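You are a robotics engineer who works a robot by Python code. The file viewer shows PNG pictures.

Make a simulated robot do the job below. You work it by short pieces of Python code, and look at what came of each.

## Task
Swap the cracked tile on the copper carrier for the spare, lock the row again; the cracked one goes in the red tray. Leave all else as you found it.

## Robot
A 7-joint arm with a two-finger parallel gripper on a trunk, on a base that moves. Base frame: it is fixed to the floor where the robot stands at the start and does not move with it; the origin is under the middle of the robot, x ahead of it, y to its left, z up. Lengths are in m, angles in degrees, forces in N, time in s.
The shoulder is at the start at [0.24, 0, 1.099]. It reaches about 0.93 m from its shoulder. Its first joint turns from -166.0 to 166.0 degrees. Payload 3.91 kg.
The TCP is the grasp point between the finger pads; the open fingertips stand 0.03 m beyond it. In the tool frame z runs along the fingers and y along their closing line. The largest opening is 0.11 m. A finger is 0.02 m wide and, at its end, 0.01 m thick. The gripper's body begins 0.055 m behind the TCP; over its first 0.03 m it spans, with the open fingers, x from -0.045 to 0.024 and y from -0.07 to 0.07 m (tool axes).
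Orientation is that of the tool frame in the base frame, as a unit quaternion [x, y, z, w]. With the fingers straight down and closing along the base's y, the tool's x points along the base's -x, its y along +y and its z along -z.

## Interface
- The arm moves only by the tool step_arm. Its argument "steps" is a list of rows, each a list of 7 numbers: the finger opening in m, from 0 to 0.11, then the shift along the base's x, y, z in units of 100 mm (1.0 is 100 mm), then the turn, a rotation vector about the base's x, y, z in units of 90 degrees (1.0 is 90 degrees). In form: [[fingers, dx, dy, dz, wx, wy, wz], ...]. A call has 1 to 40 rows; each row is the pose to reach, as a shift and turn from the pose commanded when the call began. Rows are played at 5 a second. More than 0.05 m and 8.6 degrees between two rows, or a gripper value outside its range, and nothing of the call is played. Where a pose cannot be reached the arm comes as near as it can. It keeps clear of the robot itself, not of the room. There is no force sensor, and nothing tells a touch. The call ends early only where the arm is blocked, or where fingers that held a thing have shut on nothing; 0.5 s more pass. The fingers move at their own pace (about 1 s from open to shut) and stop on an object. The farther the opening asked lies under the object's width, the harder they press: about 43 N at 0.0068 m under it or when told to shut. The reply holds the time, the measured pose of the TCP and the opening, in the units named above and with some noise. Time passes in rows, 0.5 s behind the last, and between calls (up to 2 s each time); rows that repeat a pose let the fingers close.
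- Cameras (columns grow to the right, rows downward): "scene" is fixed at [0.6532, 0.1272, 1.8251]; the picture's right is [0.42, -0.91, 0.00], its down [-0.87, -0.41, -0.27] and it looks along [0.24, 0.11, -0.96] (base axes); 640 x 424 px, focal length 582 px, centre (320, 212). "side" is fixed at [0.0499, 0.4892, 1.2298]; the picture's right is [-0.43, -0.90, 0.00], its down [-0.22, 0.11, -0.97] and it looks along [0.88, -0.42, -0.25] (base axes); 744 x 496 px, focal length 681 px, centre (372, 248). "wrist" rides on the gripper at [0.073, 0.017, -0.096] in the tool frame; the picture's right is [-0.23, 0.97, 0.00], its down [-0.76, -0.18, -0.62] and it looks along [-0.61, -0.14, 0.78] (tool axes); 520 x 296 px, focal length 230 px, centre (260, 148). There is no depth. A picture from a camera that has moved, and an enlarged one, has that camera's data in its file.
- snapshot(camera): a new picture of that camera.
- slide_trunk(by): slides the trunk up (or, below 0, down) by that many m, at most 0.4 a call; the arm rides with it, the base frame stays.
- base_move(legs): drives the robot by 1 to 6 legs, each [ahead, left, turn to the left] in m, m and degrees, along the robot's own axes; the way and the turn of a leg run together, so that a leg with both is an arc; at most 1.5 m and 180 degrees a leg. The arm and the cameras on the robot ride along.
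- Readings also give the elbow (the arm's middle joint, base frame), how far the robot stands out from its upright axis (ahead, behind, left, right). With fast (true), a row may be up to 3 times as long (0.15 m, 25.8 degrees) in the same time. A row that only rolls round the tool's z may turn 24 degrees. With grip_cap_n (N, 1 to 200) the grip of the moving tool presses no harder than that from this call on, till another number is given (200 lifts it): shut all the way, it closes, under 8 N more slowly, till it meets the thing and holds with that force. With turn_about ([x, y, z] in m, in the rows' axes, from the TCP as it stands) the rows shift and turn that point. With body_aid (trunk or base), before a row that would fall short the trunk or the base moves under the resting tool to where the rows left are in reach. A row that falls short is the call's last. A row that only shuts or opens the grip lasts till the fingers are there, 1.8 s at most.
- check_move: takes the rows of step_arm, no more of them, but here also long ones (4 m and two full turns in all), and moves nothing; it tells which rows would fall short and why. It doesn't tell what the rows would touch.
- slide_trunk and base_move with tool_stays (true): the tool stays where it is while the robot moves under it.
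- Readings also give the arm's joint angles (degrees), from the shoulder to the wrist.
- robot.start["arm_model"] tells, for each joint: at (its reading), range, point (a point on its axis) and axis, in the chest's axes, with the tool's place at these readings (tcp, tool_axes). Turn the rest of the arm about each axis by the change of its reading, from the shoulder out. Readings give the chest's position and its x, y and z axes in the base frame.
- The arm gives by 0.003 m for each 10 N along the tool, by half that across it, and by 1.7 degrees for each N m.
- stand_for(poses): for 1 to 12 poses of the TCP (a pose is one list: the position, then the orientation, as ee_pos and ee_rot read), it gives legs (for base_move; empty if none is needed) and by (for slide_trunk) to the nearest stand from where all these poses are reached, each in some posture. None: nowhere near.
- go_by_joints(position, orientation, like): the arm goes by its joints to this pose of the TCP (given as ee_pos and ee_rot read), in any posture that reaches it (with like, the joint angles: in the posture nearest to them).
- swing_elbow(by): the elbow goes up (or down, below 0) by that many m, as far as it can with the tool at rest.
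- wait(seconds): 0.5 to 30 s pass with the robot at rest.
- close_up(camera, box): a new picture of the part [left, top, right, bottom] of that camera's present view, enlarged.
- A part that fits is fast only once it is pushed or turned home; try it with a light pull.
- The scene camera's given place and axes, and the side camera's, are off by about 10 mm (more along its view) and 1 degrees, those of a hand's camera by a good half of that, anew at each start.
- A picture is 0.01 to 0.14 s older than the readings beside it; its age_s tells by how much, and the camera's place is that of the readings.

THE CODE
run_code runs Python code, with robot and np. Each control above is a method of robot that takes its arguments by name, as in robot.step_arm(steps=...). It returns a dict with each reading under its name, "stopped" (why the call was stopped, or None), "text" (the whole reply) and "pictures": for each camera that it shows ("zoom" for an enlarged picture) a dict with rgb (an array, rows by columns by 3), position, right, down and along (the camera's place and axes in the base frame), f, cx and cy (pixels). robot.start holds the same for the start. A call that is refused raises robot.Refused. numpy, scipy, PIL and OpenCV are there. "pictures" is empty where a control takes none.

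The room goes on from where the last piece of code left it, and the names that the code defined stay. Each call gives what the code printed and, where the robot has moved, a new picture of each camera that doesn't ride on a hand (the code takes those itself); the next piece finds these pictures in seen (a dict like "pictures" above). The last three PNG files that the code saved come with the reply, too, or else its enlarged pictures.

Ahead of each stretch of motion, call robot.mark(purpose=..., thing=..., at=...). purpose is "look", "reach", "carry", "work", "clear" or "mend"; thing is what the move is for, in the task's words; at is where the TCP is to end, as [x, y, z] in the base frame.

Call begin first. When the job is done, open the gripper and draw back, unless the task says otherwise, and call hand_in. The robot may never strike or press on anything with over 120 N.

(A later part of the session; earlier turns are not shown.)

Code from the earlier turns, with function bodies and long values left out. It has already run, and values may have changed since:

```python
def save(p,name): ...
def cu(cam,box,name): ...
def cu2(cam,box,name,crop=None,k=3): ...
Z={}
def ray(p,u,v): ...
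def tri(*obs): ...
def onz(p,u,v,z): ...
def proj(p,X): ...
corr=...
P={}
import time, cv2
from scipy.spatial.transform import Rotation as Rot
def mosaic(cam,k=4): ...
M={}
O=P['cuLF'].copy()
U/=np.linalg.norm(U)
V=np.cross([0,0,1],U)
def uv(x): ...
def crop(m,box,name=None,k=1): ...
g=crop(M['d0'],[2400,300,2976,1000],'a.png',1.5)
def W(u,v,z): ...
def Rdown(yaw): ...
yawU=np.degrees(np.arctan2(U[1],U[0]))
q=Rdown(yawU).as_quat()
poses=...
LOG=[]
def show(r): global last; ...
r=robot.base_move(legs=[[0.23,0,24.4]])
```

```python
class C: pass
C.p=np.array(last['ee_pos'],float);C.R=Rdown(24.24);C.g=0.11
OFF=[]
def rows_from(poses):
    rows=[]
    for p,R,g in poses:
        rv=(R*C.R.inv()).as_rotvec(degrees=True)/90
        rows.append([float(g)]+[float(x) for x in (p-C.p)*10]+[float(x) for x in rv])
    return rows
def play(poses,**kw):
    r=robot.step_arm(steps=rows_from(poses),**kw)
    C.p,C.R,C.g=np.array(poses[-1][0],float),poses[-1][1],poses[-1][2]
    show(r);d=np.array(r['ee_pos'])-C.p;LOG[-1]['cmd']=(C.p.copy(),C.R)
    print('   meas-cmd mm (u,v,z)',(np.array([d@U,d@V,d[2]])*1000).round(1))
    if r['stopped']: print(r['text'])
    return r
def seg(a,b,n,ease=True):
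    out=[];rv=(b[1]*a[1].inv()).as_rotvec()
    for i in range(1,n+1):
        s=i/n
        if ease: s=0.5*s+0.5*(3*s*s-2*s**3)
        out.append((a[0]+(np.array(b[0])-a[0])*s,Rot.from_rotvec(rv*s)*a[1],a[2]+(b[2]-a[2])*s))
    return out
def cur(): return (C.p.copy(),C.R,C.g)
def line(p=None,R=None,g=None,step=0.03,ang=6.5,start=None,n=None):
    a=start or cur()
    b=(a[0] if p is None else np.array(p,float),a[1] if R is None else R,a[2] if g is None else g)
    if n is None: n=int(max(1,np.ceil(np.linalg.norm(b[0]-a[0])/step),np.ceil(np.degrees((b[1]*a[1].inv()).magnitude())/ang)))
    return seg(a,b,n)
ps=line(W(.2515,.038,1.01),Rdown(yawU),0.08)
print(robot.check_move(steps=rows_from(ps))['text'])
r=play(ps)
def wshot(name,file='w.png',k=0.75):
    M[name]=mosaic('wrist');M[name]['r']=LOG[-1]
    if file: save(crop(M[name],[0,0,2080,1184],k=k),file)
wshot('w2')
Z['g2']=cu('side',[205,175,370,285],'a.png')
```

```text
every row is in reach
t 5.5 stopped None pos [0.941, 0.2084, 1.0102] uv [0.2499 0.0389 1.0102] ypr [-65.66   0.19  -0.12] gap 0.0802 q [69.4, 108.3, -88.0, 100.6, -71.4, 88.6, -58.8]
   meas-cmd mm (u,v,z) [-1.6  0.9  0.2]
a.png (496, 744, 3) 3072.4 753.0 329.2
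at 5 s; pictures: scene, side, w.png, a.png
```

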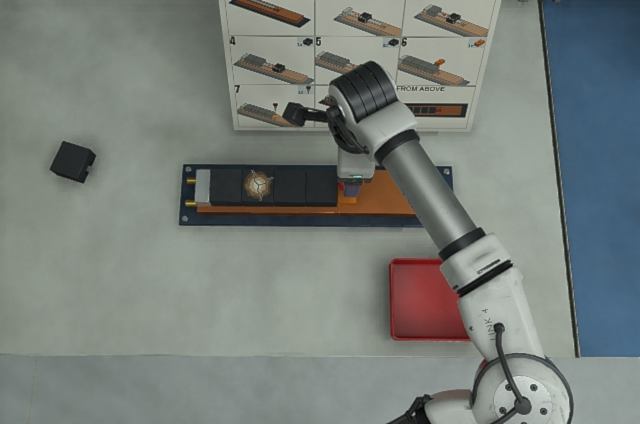

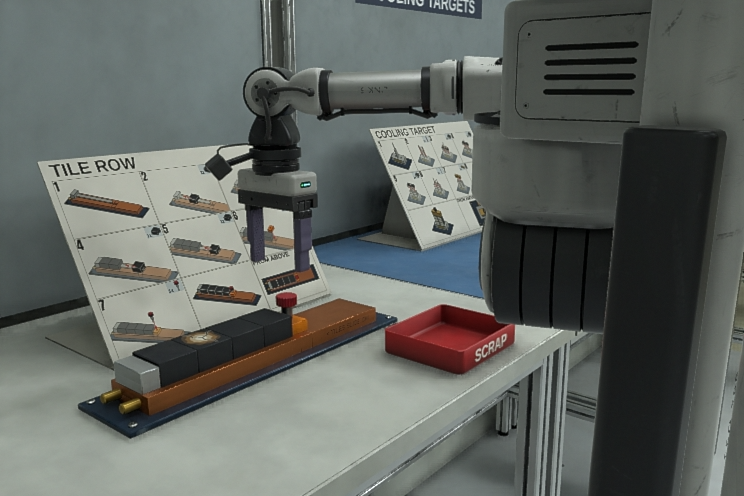

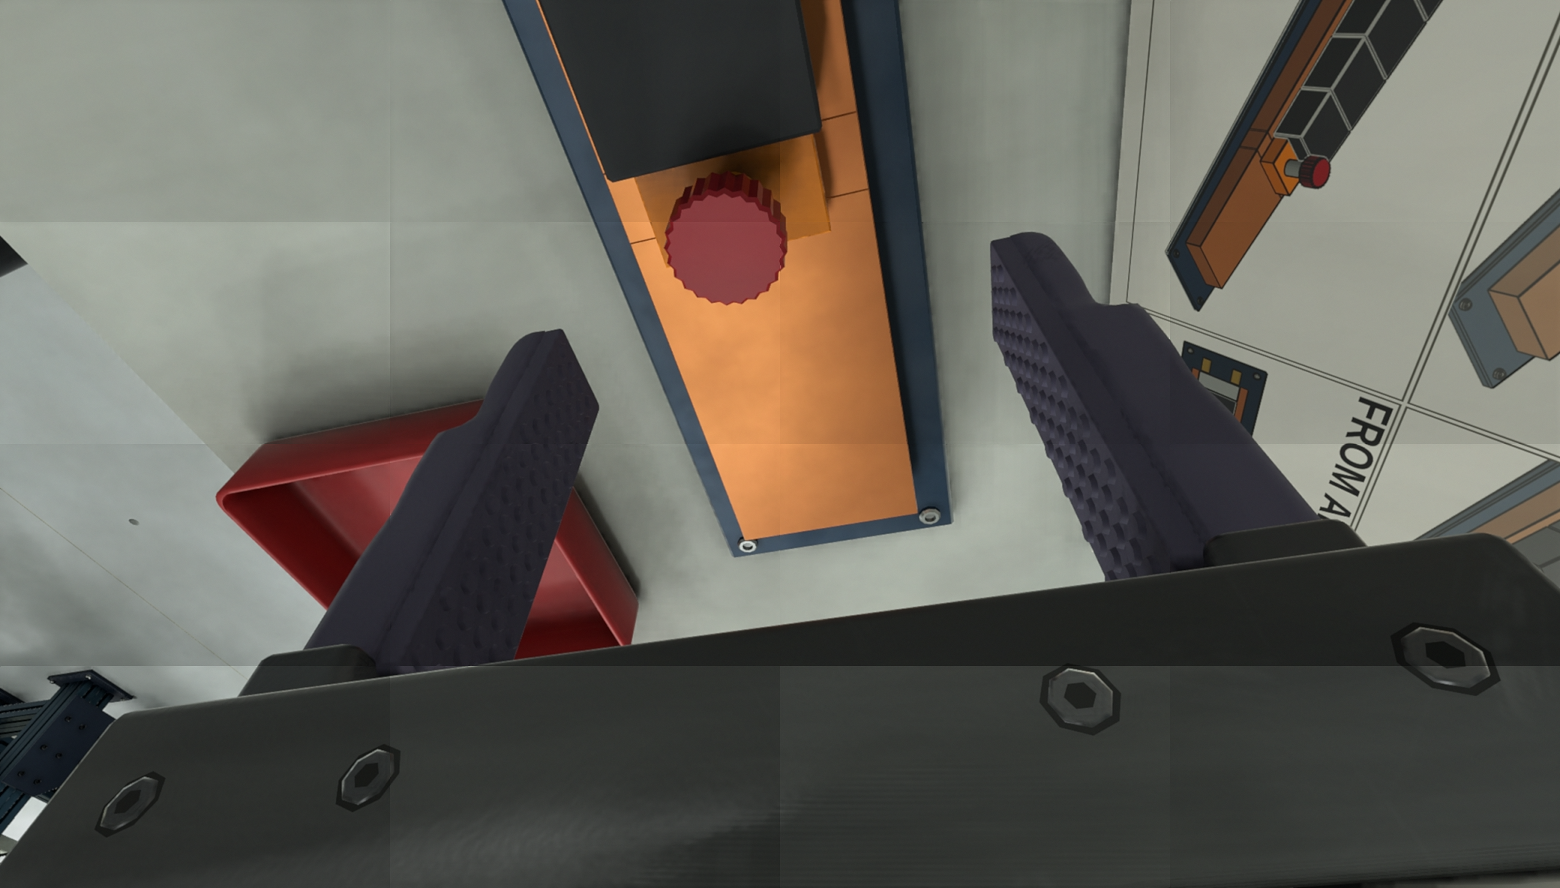

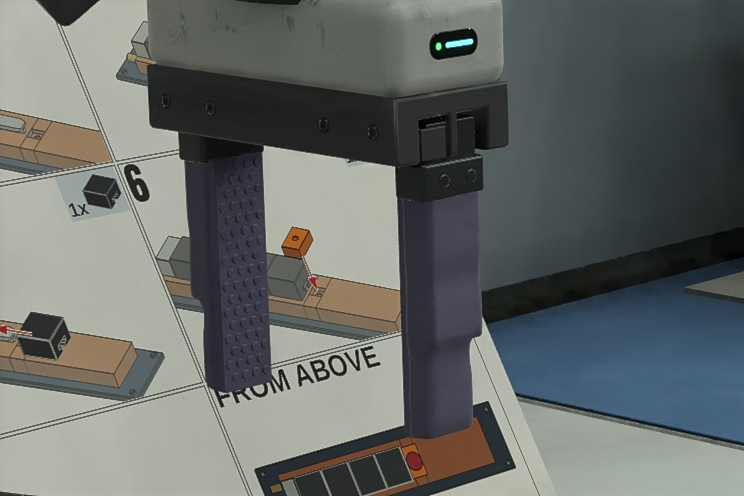

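```python
from scipy.optimize import least_squares
def camR(p): return np.array([p['right'],p['down'],p['along']]).T
def orth(A):
    u_,s_,v_=np.linalg.svd(A);return u_@v_
# nominal wrist mount
for n in ['w0','w1','w2']:
    m=M[n];Rt=Rot.from_quat(m['r']['ee_rot']).as_matrix()
    print(Rt.T@(m['position']-m['r']['ee_pos']),Rot.from_matrix(orth(Rt.T@camR(m))).as_rotvec(degrees=True))
def view(m,k): 
    q={kk:vv for kk,vv in m.items() if kk!='rgb'};q.update(f=m['f']*k,cx=m['cx']*k,cy=m['cy']*k);return q
OBS=[] # (cam, stop, name, xn, yn, sigma_n)
STOP={}
def add(cam,stop,p,d,s=1.5):
    for n,t in d.items():
        OBS.append((cam,stop,n,(t[0]-p['cx'])/p['f'],(t[1]-p['cy'])/p['f'],(t[2] if len(t)>2 else s)/p['f']))
for n in ['w0','w1','w2']: STOP[n]=M[n]['r']
for k,(a_,b_) in corr.items():
    s=3 if k[0]=='t' or k=='stopLF' else 1.2
    add('scene',None,Z[a_[0]],{k:a_[1:]},s);add('side',None,Z[b_[0]],{k:b_[1:]},s)
add('scene',None,Z['s3'],{'boltRB':(487.5,86)});add('scene',None,Z['s2'],{'seam1B':(398.5,79),'seam2B':(467.5,80),'keyRB':(484.5,103)})
add('wrist','w1',view(M['w1'],.75),{'T:s-2':(130,804,4),'T:s-1':(368,777,4),'T:s+1':(1080,697,4),'T:s+2':(1445,657,4),'T:p+-':(492,344,2),'T:p--':(533,418,2),'T:p++':(1077,225,2),'T:p-+':(1074,318,2),
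 'boltRF':(490,274),'boltRB':(569,420),'cuRF':(533,295),'cuRB':(598,427),'cuLF':(1550,66),'seam1F':(894,213),'seam2F':(841,225),'keyRF':(839,271),'knob':(892,355),'crack':(1265,260),'t4RF':(919,268,3),'t34F':(1056,236,3)})
add('wrist','w2',view(M['w2'],.75),{'T:p+-':(562,329,2),'T:p--':(599,407,2),'T:p++':(991,242,2),'T:p-+':(993,335,2),'boltRF':(748,546),'boltRB':(930,516),'cuRF':(745,540),'cuRB':(918,514),'seam2F':(630,243),'seam2B':(868,190),'seam1B':(856,112),'knob':(727,249),'keyRB':(830,230)})
add('side','w0',g,{'T:s+2':(387,490),'T:s+1':(467,485),'T:s-1':(656,472),'T:s-2':(730,467),'T:m-+':(156,566),'T:m++':(202,573),'T:p--':(570,909,3),'T:p+-':(655,926,3)})
add('side','w1',Z['g1'],{'T:s+2':(320,123),'T:s+1':(372.5,118),'T:s-1':(492.5,104),'T:s-2':(538.5,99),'T:m-+':(177,184),'T:m++':(207,186),'T:p--':(478,403,2),'T:p+-':(527,409,2)},1)
add('side','w2',Z['g2'],{'T:s+2':(166,101),'T:s+1':(210,108),'T:s-1':(324,125),'T:s-2':(374,133),'T:m+-':(445,182),'T:m--':(472,177),'T:p++':(224,392,2),'T:p-+':(271,385,2)},1)
Rt0=Rot.from_quat(M['w0']['r']['ee_rot']).as_matrix()
NOM={'wrist':(Rt0.T@(M['w0']['position']-M['w0']['r']['ee_pos']),orth(Rt0.T@camR(M['w0'])))}
for c_ in ['scene','side']:
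    p=robot.start['pictures'][c_];NOM[c_]=(np.array(p['position']),orth(camR(p)))
P['boltRB']=W(.4285,.084,.855);P['seam1B']=W(.24,.078,.875);P['seam2B']=W(.263,.078,.875);P['keyRB']=W(.267,.063,.892)
sg={'+':1,'-':-1}
def BA(verbose=True):
    global CAL,TP,SP
    names=sorted({o[2] for o in OBS if not o[2].startswith('T:')});stops=sorted(STOP)
    t0=np.array([.024,.028,.052,-.063,.01,.03,.006,.015,-.045,0.])
    ts=np.array([.002,.01,.01,.01,.002,.0007,.005,.01,.01,.0007])
    cams=['scene','side','wrist']
    def unpack(x):
        cal={c:(NOM[c][0]+x[6*i:6*i+3],Rot.from_rotvec(x[6*i+3:6*i+6]).as_matrix()@NOM[c][1]) for i,c in enumerate(cams)}
        t=t0+x[18:28];i=28;sp={}
        for s in stops:
            sp[s]=(np.array(STOP[s]['ee_pos'])+x[i:i+3],(Rot.from_rotvec(x[i+3:i+6])*Rot.from_quat(STOP[s]['ee_rot'])).as_matrix());i+=6
        pts={n:P[n]+x[i+3*j:i+3*j+3] for j,n in enumerate(names)}
        return cal,t,sp,pts
    def res(x):
        cal,t,sp,pts=unpack(x);out=[]
        for cam,s,n,xn,yn,sig in OBS:
            if n.startswith('T:'):
                gp=STOP[s]['finger_gap']/2
                if n[2]=='s': l=[t[0],sg[n[3]]*t[int(n[4])],t[3]]
                elif n[2]=='p': l=[sg[n[3]]*t[4],sg[n[4]]*(gp+t[9]),t[5]]
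                else: l=[sg[n[3]]*t[6],sg[n[4]]*(gp+t[7]),t[8]]
                X=sp[s][0]+sp[s][1]@np.array(l)
            else: X=pts[n]
            if cam=='wrist': X=sp[s][1].T@(X-sp[s][0])
            c=cal[cam][1].T@(X-cal[cam][0]);out+=[(c[0]/c[2]-xn)/sig,(c[1]/c[2]-yn)/sig]
        pr=list(x[:18]/np.array(([.01]*3+[.015]*3)*2+[.005]*3+[.009]*3))+list(x[18:28]/ts)+list(x[28:28+6*len(stops)]/np.array(([.0005]*3+[.0012]*3)*len(stops)))
        zs=np.array([pts[n][2] for n in names if n.startswith(('cu','seam'))]);pr+=list((zs-zs.mean())/.0002)
        return np.array(out+pr)
    s=least_squares(res,np.zeros(28+6*len(stops)+3*len(names)),x_scale=.001,loss='soft_l1',f_scale=2)
    CAL,TP,SP,pts=unpack(s.x);P.update(pts)
    e=res(s.x)[:2*len(OBS)].reshape(-1,2);print('rms',np.sqrt((e**2).mean()),[(o[:3],ee.round(1)) for o,ee in zip(OBS,e) if np.abs(ee).max()>2.5])
    sd=np.sqrt(np.diag(np.linalg.inv(s.jac.T@s.jac)))
    if verbose:
        for i,c in enumerate(cams): print(c,(s.x[6*i:6*i+3]*1000).round(1),np.degrees(s.x[6*i+3:6*i+6]).round(2))
        print('tool',TP)
        for j,st in enumerate(stops): print(st,(s.x[28+6*j:31+6*j]*1000).round(1),np.degrees(s.x[31+6*j:34+6*j]).round(2))
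        for j,n in enumerate(names): print(n,uv(P[n]),(sd[28+6*len(stops)+3*j:][:3]*1000).round(1))
BA()
```

```text
[ 0.0725  0.0176 -0.0962] [-27.3352 -34.5754  98.7074]
[ 0.0724  0.0182 -0.095 ] [-27.3863 -34.6026  98.7661]
[ 0.0729  0.0169 -0.096 ] [-27.3412 -34.5846  98.8175]
rms 14.248945858224932 [(('scene', None, 'boltLF'), array([-9.7, 29.1])), (('side', None, 'boltLF'), array([ 30.5, -36.8])), (('scene', None, 'boltLB'), array([-10.4,  29.6])), (('side', None, 'boltLB'), array([ 30.2, -37.2])), (('scene', None, 'boltRF'), array([-2.9, 17. ])), (('side', None, 'boltRF'), array([ 10.3, -19.6])), (('scene', None, 'cuLF'), array([-9. , 28.3])), (('side', None, 'cuLF'), array([ 28.6, -35.3])), (('scene', None, 'cuLB'), array([-9.7, 29.4])), (('side', None, 'cuLB'), array([ 28.4, -35.1])), (('scene', None, 'cuRF'), array([-4.1, 17.9])), (('side', None, 'cuRF'), array([  9.7, -19.6])), (('scene', None, 'cuRB'), array([-4.5, 17.8])), (('side', None, 'cuRB'), array([ 10.2, -20.9])), (('scene', None, 'seam1F'), array([-6. , 22.2])), (('side', None, 'seam1F'), array([ 18.2, -29.9])), (('scene', None, 'seam2F'), array([-5.7, 21.1])), (('side', None, 'seam2F'), array([ 17.3, -27.3])), (('scene', None, 'keyRF'), array([-6., 22.])), (('side', None, 'keyRF'), array([ 17.9, -28.2])), (('scene', None, 'knob'), array([-6.5, 20.8])), (('side', None, 'knob'), array([ 17.8, -24.5])), (('scene', None, 'crack'), array([-8.9, 26.8])), (('side', None, 'crack'), array([ 22.5, -31.1])), (('scene', None, 't4RF'), array([-2. ,  8.1])), (('side', None, 't4RF'), array([  7.5, -11.3])), (('scene', None, 't34F'), array([-2.7,  9.1])), (('side', None, 't34F'), array([  8.6, -11.2])), (('scene', None, 't23F'), array([-3.6,  9.6])), (('side', None, 't23F'), array([  9.1, -11.9])), (('scene', None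, 't34Fb'), array([-3.1,  9. ])), (('side', None, 't34Fb'), array([  8.3, -12. ])), (('scene', None, 'stopLF'), array([-3.6, 12. ])), (('side', None, 'stopLF'), array([ 11.2, -13.3])), (('scene', None, 'boltRB'), array([-3.8, 14.2])), (('scene', None, 'seam1B'), array([-4.9, 19.6])), (('scene', None, 'seam2B'), array([-5.7, 19. ])), (('scene', None, 'keyRB'), array([-6.5, 17.2])), (('wrist', 'w1', 'boltRF'), array([-8.4, -5.4])), (('wrist', 'w1', 'boltRB'), array([-4.7, -2.2])), (('wrist', 'w1', 'cuRF'), array([-7.7, -5.8])), (('wrist', 'w1', 'cuRB'), array([-4.4, -2.5])), (('wrist', 'w1', 'cuLF'), array([ 38. , -26.3])), (('wrist', 'w1', 'seam1F'), array([  5.4, -11.8])), (('wrist', 'w1', 'seam2F'), array([  3.3, -10.8])), (('wrist', 'w1', 'keyRF'), array([ 3.6, -8.6])), (('wrist', 'w1', 'knob'), array([ 6.6, -4.7])), (('wrist', 'w1', 'crack'), array([ 21.6, -14.4])), (('wrist', 'w1', 't4RF'), array([ 3.3, -5.5])), (('wrist', 'w1', 't34F'), array([ 6.4, -6.4])), (('wrist', 'w2', 'boltRF'), array([-17.3,  12.9])), (('wrist', 'w2', 'boltRB'), array([-16.1,  13.2])), (('wrist', 'w2', 'cuRF'), array([-18.9,  14. ])), (('wrist', 'w2', 'cuRB'), array([-18.2,  14.7])), (('wrist', 'w2', 'seam2F'), array([-31.8,  12.1])), (('wrist', 'w2', 'seam2B'), array([-32.1,  11. ])), (('wrist', 'w2', 'seam1B'), array([-34.9,  10.9])), (('wrist', 'w2', 'knob'), array([-39.8,  15.6])), (('wrist', 'w2', 'keyRB'), array([-29. ,  10.5]))]
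scene [-4.  -1.8  1.9] [-0.43  0.38  0.47]
side [ 7.   0.2 -4.6] [ 0.03 -0.78 -0.28]
wrist [-5.8 -2.2  8.3] [ 0.22 -0.9  -0.59]
tool [ 0.0233  0.0253  0.0461 -0.0643  0.0096  0.0299  0.0056  0.0165 -0.0486  0.0008]
w0 [-0.  -0.1  0.3] [ 0.02  0.   -0.01]
w1 [ 0.3  0.3 -0.1] [ 0.04 -0.01  0.02]
w2 [-0.3 -0.3 -0.2] [ 0.01 -0.   -0.  ]
boltLB [-0.0246  0.0665  0.8713] [1.  0.7 1. ]
boltLF [-0.0238 -0.0214  0.8711] [0.9 0.7 1. ]
boltRB [0.423  0.0714 0.87  ] [1.  0.7 1.5]
boltRF [ 0.4239 -0.0165  0.8707] [0.7 0.6 1.1]
crack [0.1042 0.0241 0.9203] [0.6 0.6 0.9]
cuLB [-0.0003  0.0609  0.89  ] [0.9 0.7 0.9]
cuLF [ 0.0005 -0.0147  0.8899] [0.7 0.7 0.9]
cuRB [0.3992 0.065  0.89  ] [0.7 0.6 0.9]
cuRF [ 0.3997 -0.0106  0.89  ] [0.6 0.5 0.9]
keyRB [0.2635 0.0506 0.9045] [0.7 0.6 1.7]
keyRF [0.264  0.0009 0.9058] [0.6 0.5 1. ]
knob [0.2487 0.0253 0.939 ] [0.6 0.5 1. ]
seam1B [0.2372 0.0632 0.89  ] [0.6 0.6 0.9]
seam1F [ 0.2379 -0.0124  0.8899] [0.6 0.5 0.9]
seam2B [0.2593 0.0634 0.89  ] [0.6 0.6 0.9]
seam2F [ 0.26   -0.0122  0.89  ] [0.5 0.5 0.9]
stopLF [ 0.001  -0.0044  0.9155] [1.2 0.8 1.2]
t23F [ 0.129  -0.0021  0.9187] [1.2 0.8 1.3]
t34F [ 0.1813 -0.002   0.9191] [0.9 0.7 1.2]
t34Fb [ 0.1809 -0.0023  0.8903] [1.2 0.8 1.3]
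t4RF [ 0.2329 -0.0012  0.9192] [1.  0.7 1.3]
at 5 s; pictures: none, as the robot has not moved
```

```python
import scipy.optimize as so
def least_squares(f,x0,**kw):
    return so.least_squares(f,x0,method='lm',x_scale=np.full(len(x0),.001),jac=lambda x: so._numdiff.approx_derivative(f,x,abs_step=1e-6,method='2-point'))
BA()
```

```text
rms 0.4632547977999421 []
scene [-4.1 -1.9  1.9] [-0.43  0.38  0.47]
side [ 7.   0.1 -4.5] [ 0.03 -0.78 -0.28]
wrist [-5.8 -2.2  8.2] [ 0.21 -0.9  -0.59]
tool [ 0.0233  0.0253  0.0461 -0.0644  0.0096  0.0299  0.0056  0.0165 -0.0487  0.0009]
w0 [-0.  -0.1  0.3] [ 0.02  0.   -0.01]
w1 [ 0.4  0.3 -0.1] [ 0.04 -0.01  0.01]
w2 [-0.3 -0.3 -0.2] [ 0.01 -0.   -0.  ]
boltLB [-0.0246  0.0665  0.8713] [1.  0.7 1. ]
boltLF [-0.0238 -0.0214  0.8712] [0.9 0.7 1. ]
boltRB [0.4229 0.0714 0.8701] [0.9 0.7 1.5]
boltRF [ 0.4238 -0.0165  0.8707] [0.7 0.6 1. ]
crack [0.1042 0.0242 0.9204] [0.6 0.6 0.9]
cuLB [-0.0003  0.0609  0.8901] [0.8 0.7 0.9]
cuLF [ 0.0005 -0.0147  0.89  ] [0.7 0.6 0.9]
cuRB [0.3992 0.065  0.8901] [0.7 0.6 0.9]
cuRF [ 0.3997 -0.0106  0.89  ] [0.6 0.5 0.9]
keyRB [0.2634 0.0506 0.9046] [0.6 0.6 1.6]
keyRF [0.264  0.0009 0.9058] [0.6 0.5 0.9]
knob [0.2486 0.0253 0.9391] [0.5 0.5 0.9]
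seam1B [0.2371 0.0632 0.8901] [0.6 0.5 0.9]
seam1F [ 0.2379 -0.0124  0.89  ] [0.5 0.5 0.9]
seam2B [0.2593 0.0634 0.8901] [0.6 0.6 0.9]
seam2F [ 0.26   -0.0122  0.8901] [0.5 0.5 0.9]
stopLF [ 0.001  -0.0044  0.9156] [1.2 0.8 1.2]
t23F [ 0.129  -0.0021  0.9187] [1.1 0.8 1.2]
t34F [ 0.1813 -0.002   0.9191] [0.9 0.7 1.2]
t34Fb [ 0.1809 -0.0023  0.8903] [1.1 0.8 1.3]
t4RF [ 0.2329 -0.0012  0.9192] [0.9 0.7 1.3]
at 5 s; pictures: none, as the robot has not moved
```

```python
d=(P['cuRF']+P['cuRB'])-(P['cuLF']+P['cuLB']);d[2]=0;U=d/np.linalg.norm(d);V=np.cross([0,0,1],U)
O=(P['seam1F']+P['seam2F']+P['seam1B']+P['seam2B'])/4;yawU=np.degrees(np.arctan2(U[1],U[0]));print(O,yawU)
for k in P: print(k,uv(P[k]))
def fix(p,cam,stop=None):
    q=dict(p)
    if cam=='wrist':
        if isinstance(stop,str): tp,tR=SP[stop]
        else: tp,tR=stop
        pos=tp+tR@CAL[cam][0];R=tR@CAL[cam][1]
    else: pos,R=CAL[cam]
    q.update(position=pos,right=R[:,0],down=R[:,1],along=R[:,2]);return q
crop(M['d0'],[1470,480,2060,1010],'a.png',2)
crop(M['d0'],[2270,420,2560,780],'b.png',3)
p=cu('wrist',[365,150,405,180],'c.png')
```

```text
[0.9282 0.2041 0.8901] -65.04051337642187
boltLF [-0.2729 -0.0441  0.8712]
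boltLB [-0.2727  0.0439  0.8713]
boltRF [ 0.1748 -0.0438  0.8707]
cuLF [-0.2485 -0.0376  0.89  ]
cuLB [-0.2485  0.0379  0.8901]
cuRF [ 0.1507 -0.0377  0.89  ]
cuRB [0.151  0.038  0.8901]
seam1F [-0.0111 -0.0378  0.89  ]
seam2F [ 0.011  -0.0378  0.8901]
keyRF [ 0.0151 -0.0247  0.9058]
knob [ 0.     -0.0002  0.9391]
crack [-0.1444  0.0002  0.9204]
t4RF [-0.016  -0.0266  0.9192]
t34F [-0.0676 -0.0268  0.9191]
t23F [-0.1199 -0.0263  0.9187]
t34Fb [-0.068  -0.0271  0.8903]
stopLF [-0.2479 -0.0273  0.9156]
boltRB [0.1748 0.0441 0.8701]
seam1B [-0.0111  0.0378  0.8901]
seam2B [0.0111 0.0378 0.8901]
keyRB [0.0151 0.0249 0.9046]
c.png (296, 520, 3) 2268.9 -973.3 -19.7
at 5 s; pictures: a.png, b.png, c.png
```

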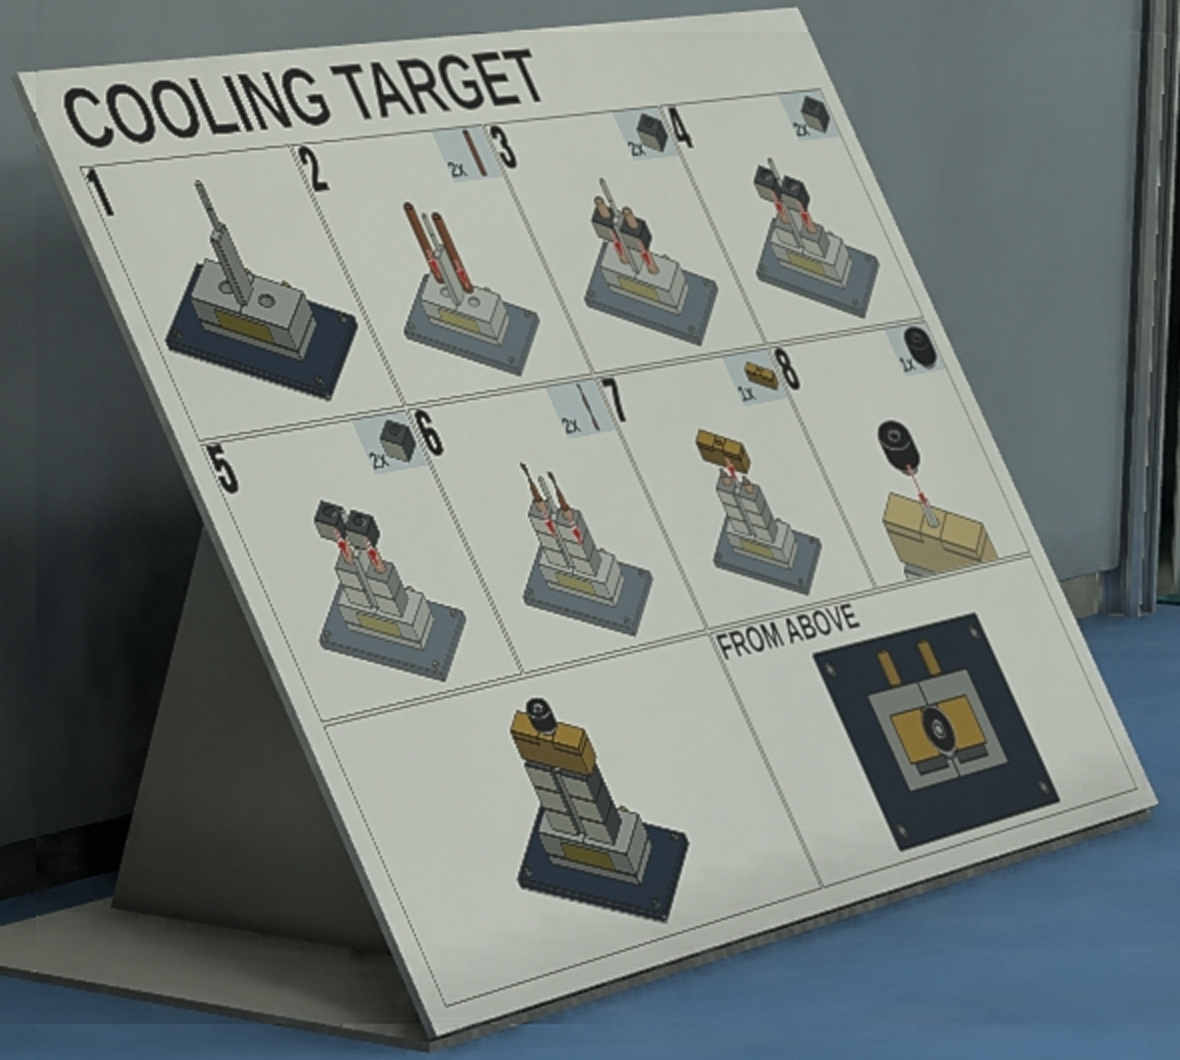

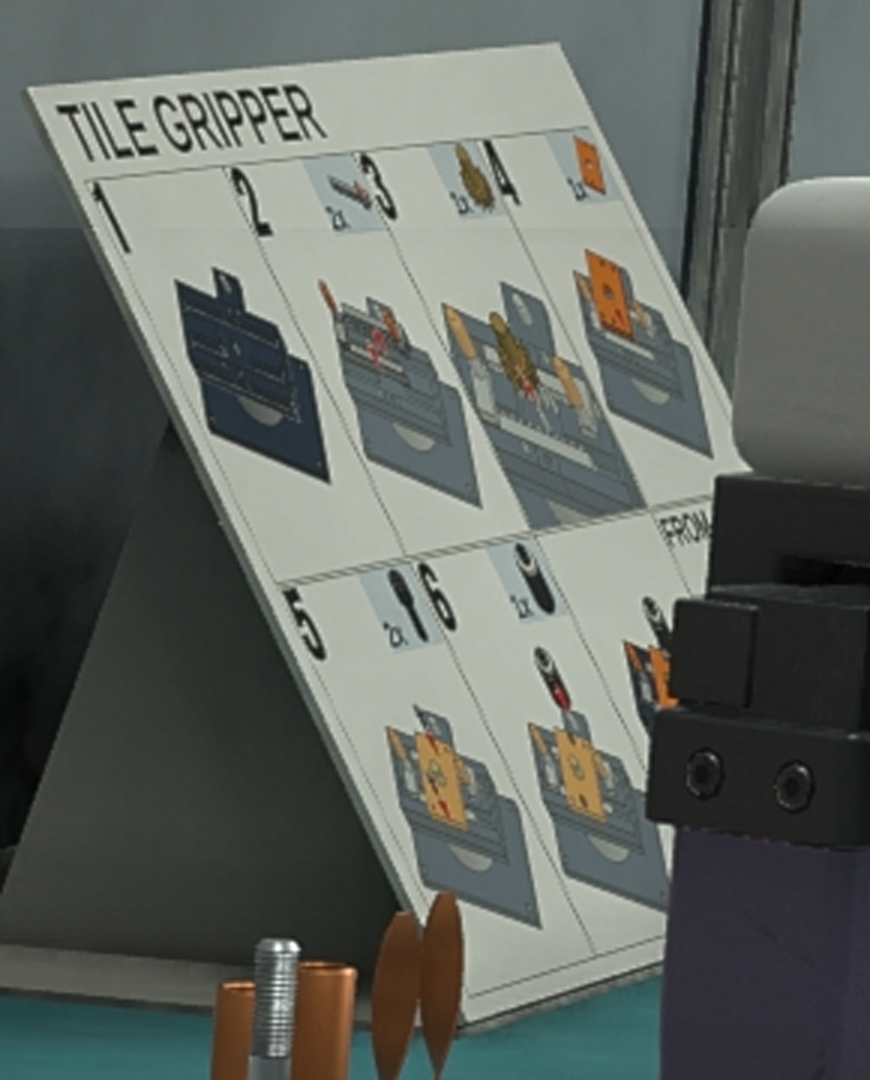

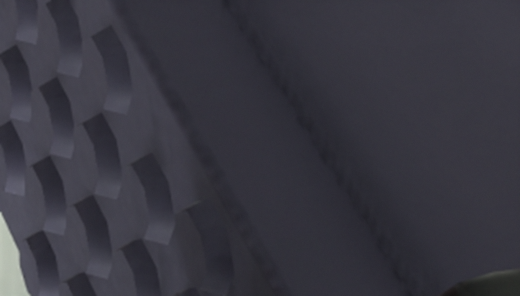

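```python
def toolpose(p):
    Rt=orth(camR(p))@NOM['wrist'][1].T
    return np.array(p['position'])-Rt@NOM['wrist'][0],Rt
def ypr(R): return (Rot.from_matrix(R)*Rot.from_quat([0,1,0,0]).inv()).as_euler('ZYX',degrees=True)
for n in ['w0','w1','w2']:
    a_,b_=toolpose(M[n]);print(n,a_,ypr(b_),M[n]['r']['ee_pos'],SP[n][0],ypr(SP[n][1]))
for i in range(3):
    r=robot.snapshot(camera='wrist');p=r['pictures']['wrist'];a_,b_=toolpose(p);print(a_,ypr(b_),r.keys())
print(C.p)
```

```text
w0 [ 0.619  -0.1732  1.0808] [0. 0. 0.] [0.619, -0.1732, 1.0808] [ 0.619  -0.1733  1.0811] [-0.0129  0.0045  0.0214]
w1 [0.8606 0.1444 1.0804] [24.1804 -0.0477  0.031 ] [0.8607, 0.1438, 1.0815] [0.8611 0.1441 1.0814] [24.2519 -0.03    0.0303]
w2 [0.9401 0.2085 1.01  ] [-65.7668   0.1867  -0.0897] [0.941, 0.2084, 1.0102] [0.9407 0.2081 1.01  ] [-65.664    0.2023  -0.1162]
[0.9401 0.2085 1.01  ] [-65.7668   0.1867  -0.0897] dict_keys(['stopped', 'text', 'taken', 'pictures'])
[0.9401 0.2085 1.01  ] [-65.7668   0.1867  -0.0897] dict_keys(['stopped', 'text', 'taken', 'pictures'])
[0.9401 0.2085 1.01  ] [-65.7668   0.1867  -0.0897] dict_keys(['stopped', 'text', 'taken', 'pictures'])
[0.9408 0.2066 1.01  ]
at 5 s; pictures: none, as the robot has not moved
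```

```python
C.p=C.p+np.array([-0.0001,0.0012,0]);C.yaw=-65.634
def screwpath(p1,yaw1,g1=None,rate=15,start=None,ease=True):
    p0,y0,g0=start or (C.p.copy(),C.yaw,C.g)
    g1=g0 if g1 is None else g1
    n=int(max(1,np.ceil(abs(yaw1-y0)/rate)));out=[]
    for i in range(1,n+1):
        s=i/n
        if ease: s=0.5*s+0.5*(3*s*s-2*s**3)
        out.append((p0+(p1-p0)*s,y0+(yaw1-y0)*s,g0+(g1-g0)*s))
    return out
def yrows(ps): return [[float(g_)]+[float(x) for x in (p-C.p)*10]+[0.,0.,float((y-C.yaw)/90)] for p,y,g_ in ps]
def go(ps,**kw):
    r=robot.step_arm(steps=yrows(ps),**kw)
    C.p,C.yaw,C.g=np.array(ps[-1][0],float),ps[-1][1],ps[-1][2];C.R=Rdown(C.yaw)
    show(r);LOG[-1]['cmd']=(C.p.copy(),C.yaw)
    w=robot.snapshot(camera='wrist')['pictures']['wrist'];tp,tR=toolpose(w);LOG[-1]['camtool']=(tp,tR)
    f=lambda d:(np.array([d@U,d@V,d[2]])*1000).round(1)
    print('   cmd',uv(C.p),round(C.yaw,2),'meas-cmd mm',f(np.array(r['ee_pos'])-C.p),'cam',f(tp-C.p),ypr(tR).round(2))
    if r['stopped']: print(r['text'])
    return r
ps=screwpath(W(0,0,.955),yawU-210,0.05)
print(robot.check_move(steps=yrows(ps))['text'])
r=go(ps)
wshot('w3')
Z['g3']=cu('side',[205,230,370,340],'a.png')
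```

```text
every row is in reach
Traceback (most recent call last):
  File "code19", line 24, in <module>
    r=go(ps)
  File "code19", line 14, in go
    r=robot.step_arm(steps=yrows(ps),**kw)
Refused: row 1 steps farther than a row can; nothing moved
at 5 s; pictures: scene, side
```

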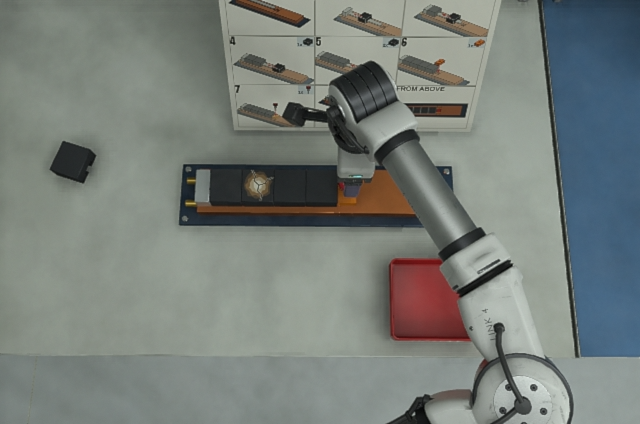

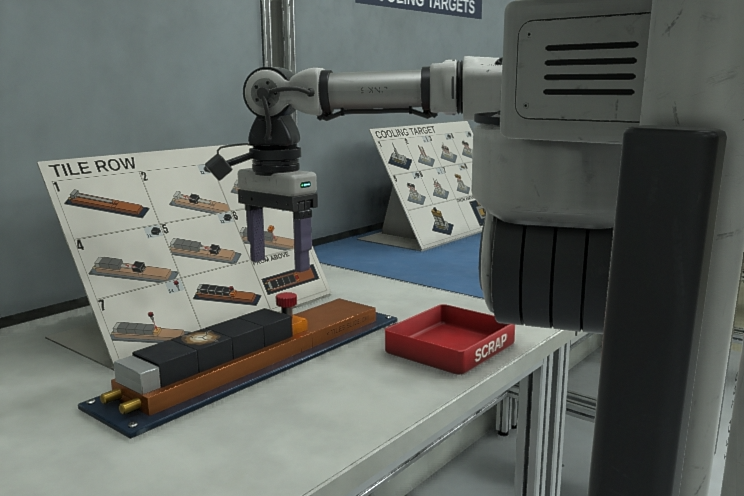

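```python
ps=screwpath(W(0,0,.955),yawU-210,0.05,rate=8.4,ease=False)
r=go(ps)
wshot('w3')
Z['g3']=cu('side',[205,230,370,340],'a.png')
```

```text
t 10.9 stopped None pos [0.9286, 0.2039, 0.9555] uv [0.0003 0.0002 0.9555] ypr [84.89 -0.09 -0.24] gap 0.0513 q [70.7, 109.2, -95.4, 105.7, -72.9, 79.9, 151.9]
   cmd [0.    0.    0.955] -275.04 meas-cmd mm [0.3 0.2 0.5] cam [ 1.6  0.3 -0.5] [84.9   0.04  0.01]
a.png (496, 744, 3) 3072.4 753.0 81.2
at 11 s; pictures: scene, side, w.png, a.png
```

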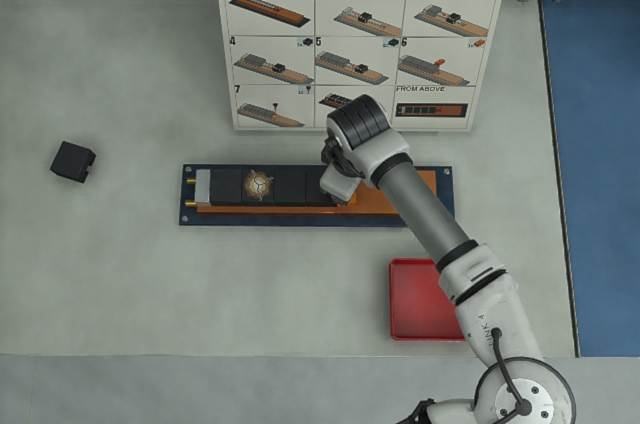

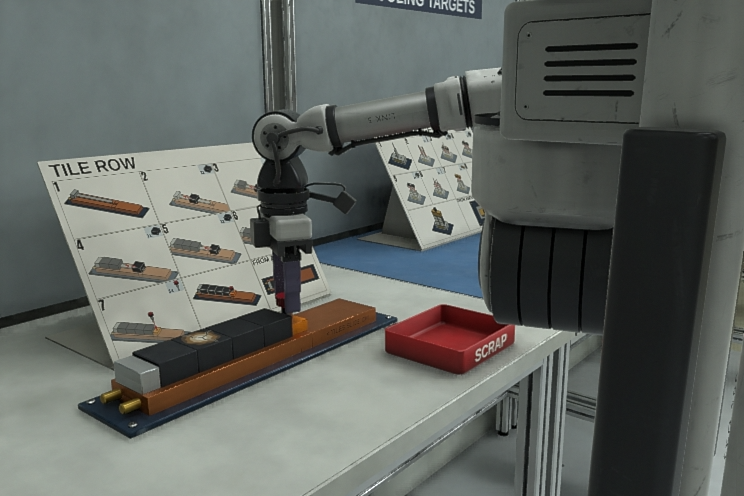

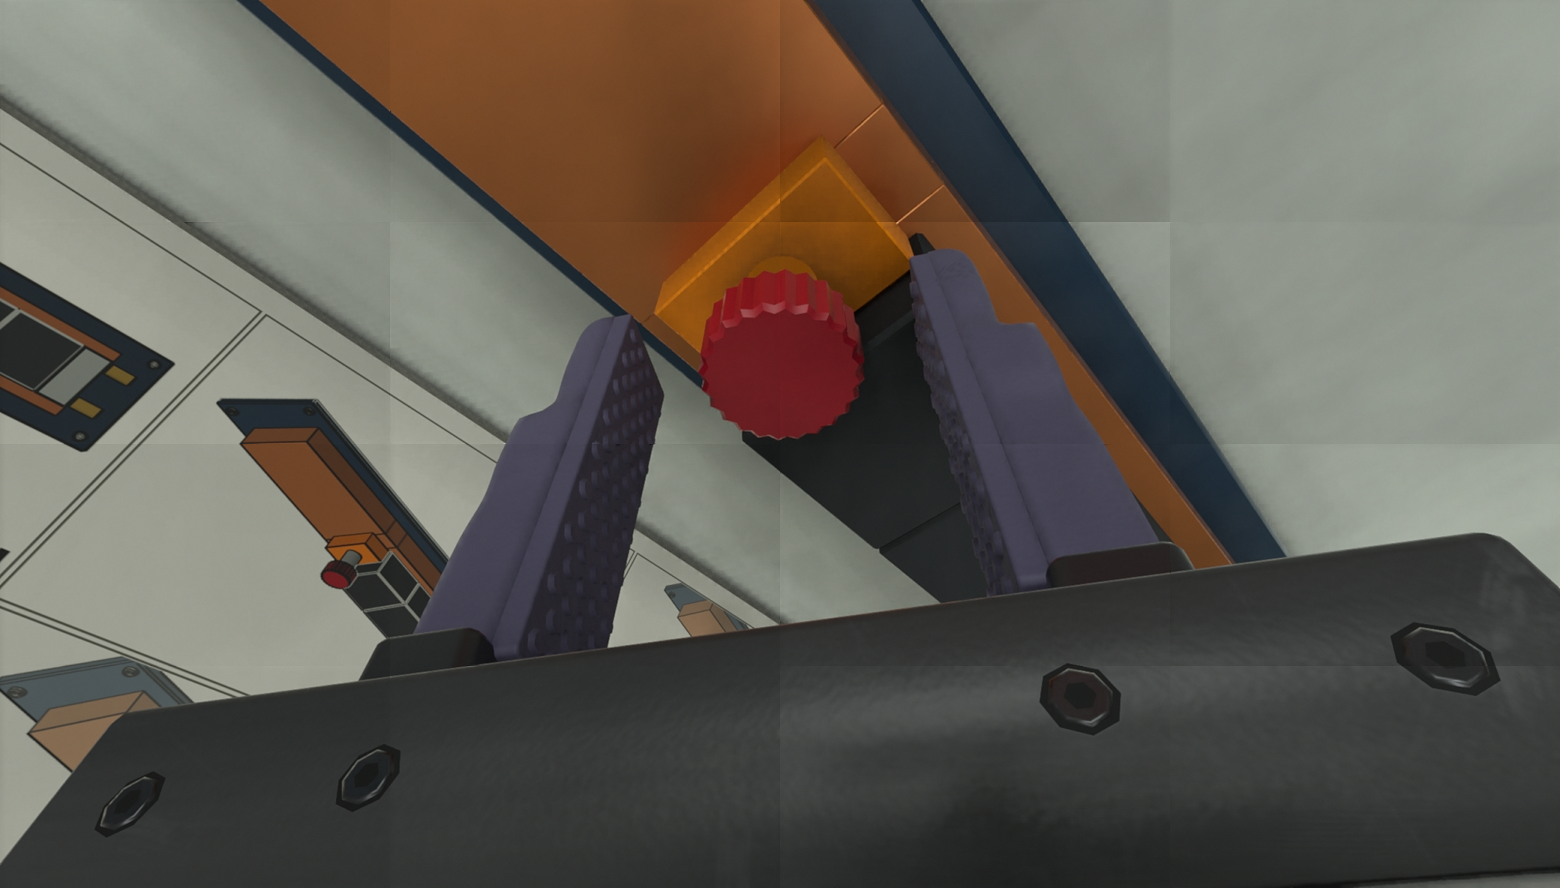

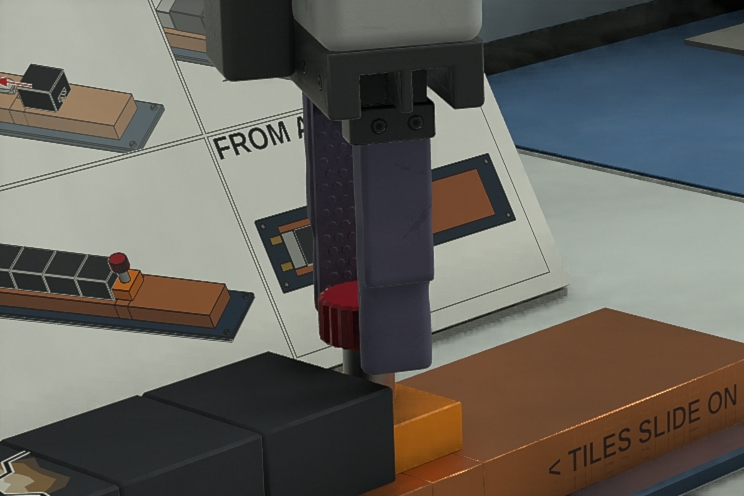

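```python
STOP['w3']=M['w3']['r']
add('wrist','w3',view(M['w3'],.75),{'seam2F':(884,104),'seam1F':(944,185),'keyRF':(826,158,3),'keyRB':(656,316,3),'knob':(782,370,3),'T:p+-':(631,315,2),'T:p--':(664,395,2),'T:p++':(911,257,2)})
add('side','w3',Z['g3'],{'T:m-+':(379,126),'T:m++':(416,123)},1)
import io,contextlib
def BA2():
    with contextlib.redirect_stdout(io.StringIO()): BA(False)
    BA()
BA2()
tp,tR=SP['w3'];print('knob in tool',tR.T@(P['knob']-tp))
```

```text
rms 0.4649544747631295 []
scene [-4.7 -1.9  2.4] [-0.4   0.35  0.47]
side [ 6.4  0.7 -4.2] [ 0.05 -0.78 -0.28]
wrist [-5.6 -2.2  8. ] [ 0.2  -0.89 -0.6 ]
tool [ 0.0234  0.0253  0.0461 -0.0645  0.0096  0.0299  0.0056  0.0165 -0.0488  0.001 ]
w0 [-0.1 -0.1  0.3] [ 0.03  0.   -0.01]
w1 [ 0.4  0.7 -0. ] [ 0.05 -0.02  0.02]
w2 [-0.3  0.1 -0.1] [ 0.01  0.   -0.01]
w3 [-0.  -0.7 -0.2] [-0.   -0.01  0.01]
boltLB [-0.2734  0.0441  0.8715] [0.9 0.6 0.9]
boltLF [-0.2735 -0.044   0.8714] [0.8 0.6 0.9]
boltRB [0.1744 0.0443 0.8703] [0.9 0.7 1.5]
boltRF [ 0.1744 -0.0437  0.8708] [0.6 0.5 1. ]
crack [-0.145   0.0003  0.9206] [0.5 0.5 0.9]
cuLB [-0.2491  0.0381  0.8903] [0.8 0.6 0.8]
cuLF [-0.2491 -0.0375  0.8902] [0.6 0.5 0.8]
cuRB [0.1506 0.0381 0.8903] [0.6 0.5 0.8]
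cuRF [ 0.1503 -0.0375  0.8902] [0.6 0.5 0.8]
keyRB [0.0143 0.025  0.9059] [0.5 0.4 1.2]
keyRF [ 0.0146 -0.0247  0.906 ] [0.5 0.4 0.9]
knob [-0.0003 -0.0001  0.9391] [0.4 0.4 0.8]
seam1B [-0.0115  0.038   0.8903] [0.5 0.5 0.8]
seam1F [-0.0116 -0.0376  0.8902] [0.4 0.4 0.8]
seam2B [0.0106 0.0379 0.8903] [0.5 0.5 0.8]
seam2F [ 0.0105 -0.0377  0.8903] [0.4 0.4 0.8]
stopLF [-0.2485 -0.0272  0.9158] [1.2 0.7 1.2]
t23F [-0.1205 -0.0262  0.9189] [1.1 0.7 1.2]
t34F [-0.068  -0.0266  0.9193] [0.8 0.6 1.2]
t34Fb [-0.0685 -0.027   0.8905] [1.1 0.7 1.3]
t4RF [-0.0164 -0.0264  0.9194] [0.9 0.6 1.2]
knob in tool [-0.001   0.0007  0.0162]
at 11 s; pictures: none, as the robot has not moved
```

```python
O=(P['seam1F']+P['seam2F']+P['seam1B']+P['seam2B'])/4
KB=[257,280,317,320]
robot.mark(purpose='work',thing="red knob of the row's lock",at=[float(x) for x in W(0,0,.96)])
p0=W(-.0003,0,.955)
ps=[(p0,C.yaw,0.04),(p0,C.yaw,0.02)]+screwpath(p0,C.yaw+120,start=(p0,C.yaw,0.02),rate=15)
r=go(ps)
Z['k1']=cu('side',KB,'a.png')
k0=crop(M['d0'],[x*4 for x in KB],'b.png',3.1)
Z['kw1']=cu('wrist',[195,75,325,149],'c.png')
```

```text
t 14.1 stopped None pos [0.9278, 0.2045, 0.9557] uv [-0.0001 -0.0004  0.9557] ypr [-154.93   -0.06   -0.25] gap 0.0287 q [71.0, 100.3, -88.8, 105.7, -79.6, 88.2, 33.6]
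   cmd [-0.0003  0.      0.955 ] -155.04 meas-cmd mm [ 0.2 -0.4  0.7] cam [ 0.3 -0.1  0.6] [-154.79   -0.03   -0.08]
a.png (496, 744, 3) 8449.0 1426.0 -396.8
c.png (296, 520, 3) 919.8 260.0 292.0
at 14 s; pictures: scene, side, a.png, b.png, c.png
```

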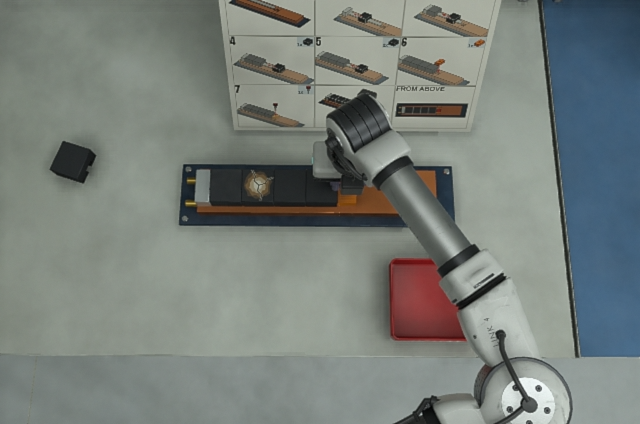

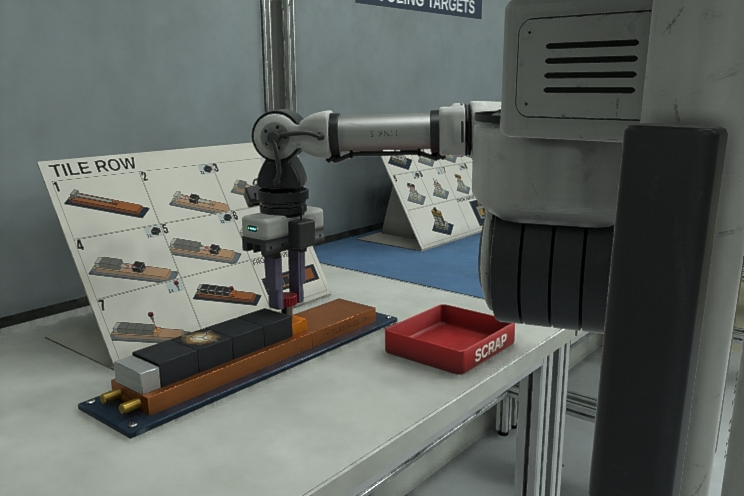

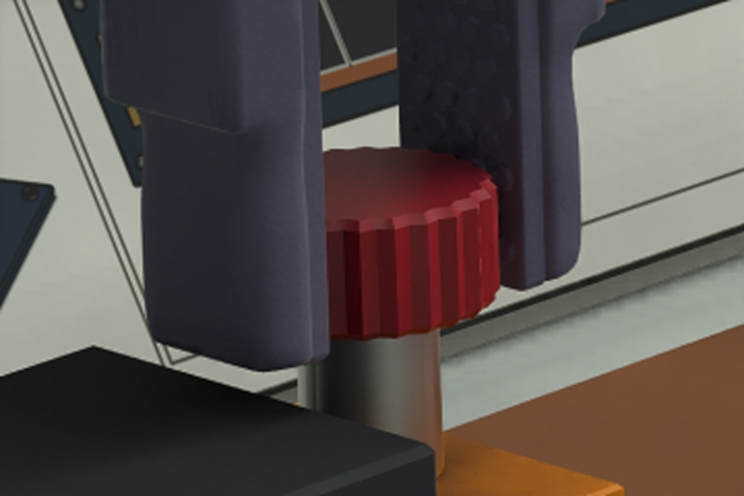

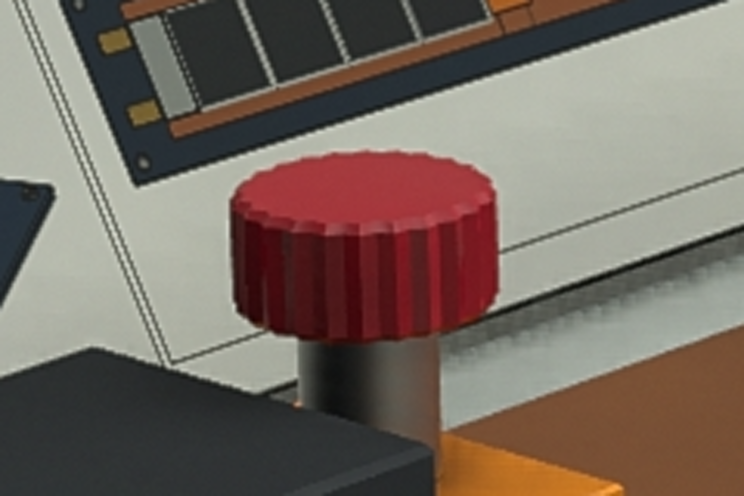

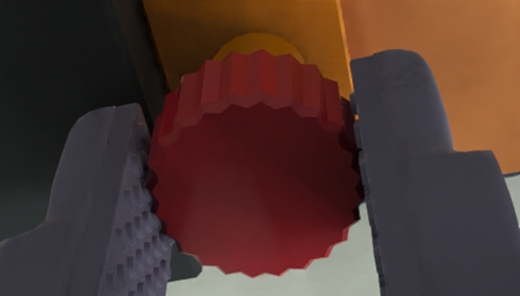

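```python
p1=W(-.0003,0,.9565)
ps=[(p1,C.yaw+8,0.02)]+screwpath(p1,C.yaw+195,start=(p1,C.yaw+8,0.02),rate=19)
r=go(ps)
Z['k2']=cu('side',KB,'a.png')
Z['kw2']=cu('wrist',[195,75,325,149],'c.png')
print(r['elbow'])
```

```text
t 16.7 stopped None pos [0.9277, 0.2035, 0.9566] uv [ 0.0008 -0.0009  0.9566] ypr [39.88  0.04 -0.11] gap 0.0287 q [70.3, 93.2, -83.3, 105.7, -85.2, 95.7, -159.9]
   cmd [-0.0003  0.      0.9565] 39.96 meas-cmd mm [ 1.1 -0.9  0.1] cam [-0.   0.5 -0.1] [40.   -0.04 -0.11]
a.png (496, 744, 3) 8449.0 1426.0 -396.8
c.png (296, 520, 3) 919.8 260.0 292.0
[0.7197, -0.0857, 1.1222]
at 17 s; pictures: scene, side, a.png, c.png
```

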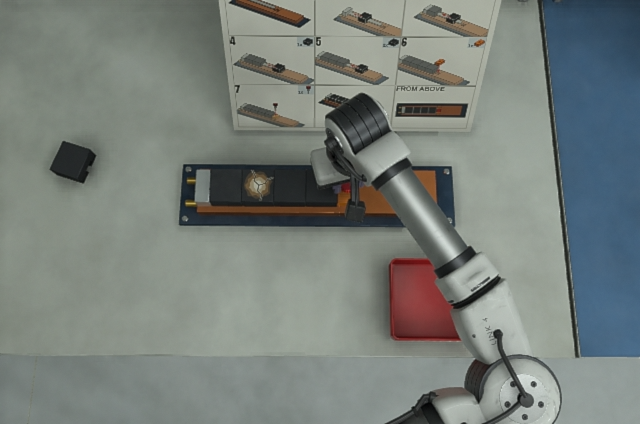

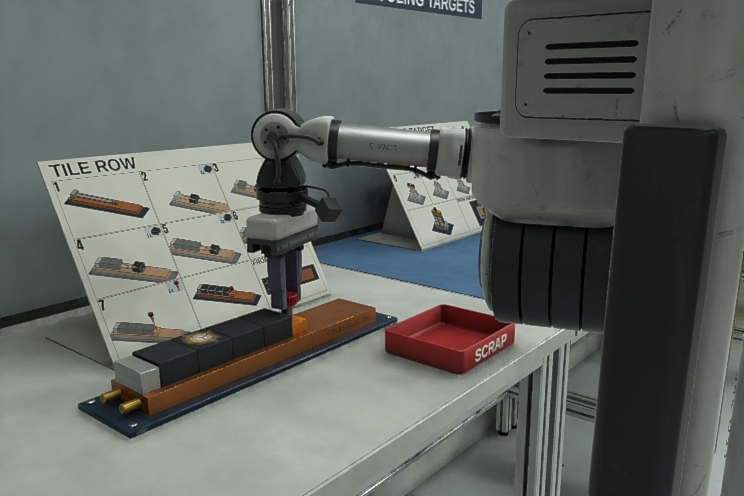

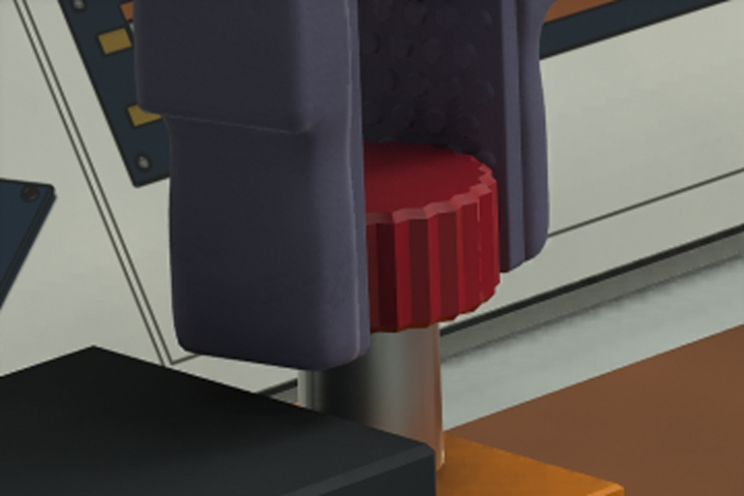

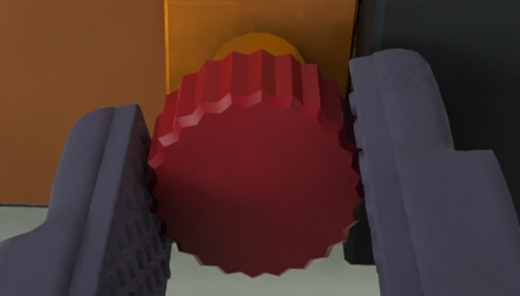

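```python
def knob_bottom(p,cols=(385,425)):
    im=p['rgb'].astype(float);red=(im[...,0]>1.8*im[...,1]+8)&(im[...,0]>1.6*im[...,2])&(im[...,2]>0.55*im[...,1])
    rows=red[:400,cols[0]:cols[1]].mean(1)>0.5
    idx=np.where(rows)[0];return (idx.min(),idx.max()) if len(idx) else None
print(knob_bottom(k0),knob_bottom(Z['k1']),knob_bottom(Z['k2']))
r=go([(W(-.0003,0,.959),C.yaw,0.02)])
Z['k3']=cu('side',KB,'a.png');print(knob_bottom(Z['k3']))
```

```text
(np.int64(154), np.int64(337)) (np.int64(176), np.int64(333)) (np.int64(143), np.int64(327))
t 17.4 stopped None pos [0.9277, 0.2035, 0.9566] uv [ 0.0008 -0.0009  0.9566] ypr [39.99 -0.03 -0.25] gap 0.0287 q [70.3, 93.2, -82.7, 105.7, -85.1, 96.2, -160.0]
   cmd [-0.0003  0.      0.959 ] 39.96 meas-cmd mm [ 1.1 -0.9 -2.4] cam [ 0.   0.5 -2.6] [40.15 -0.03 -0.11]
a.png (496, 744, 3) 8449.0 1426.0 -396.8
(np.int64(143), np.int64(327))
at 17 s; pictures: scene, side, a.png
```

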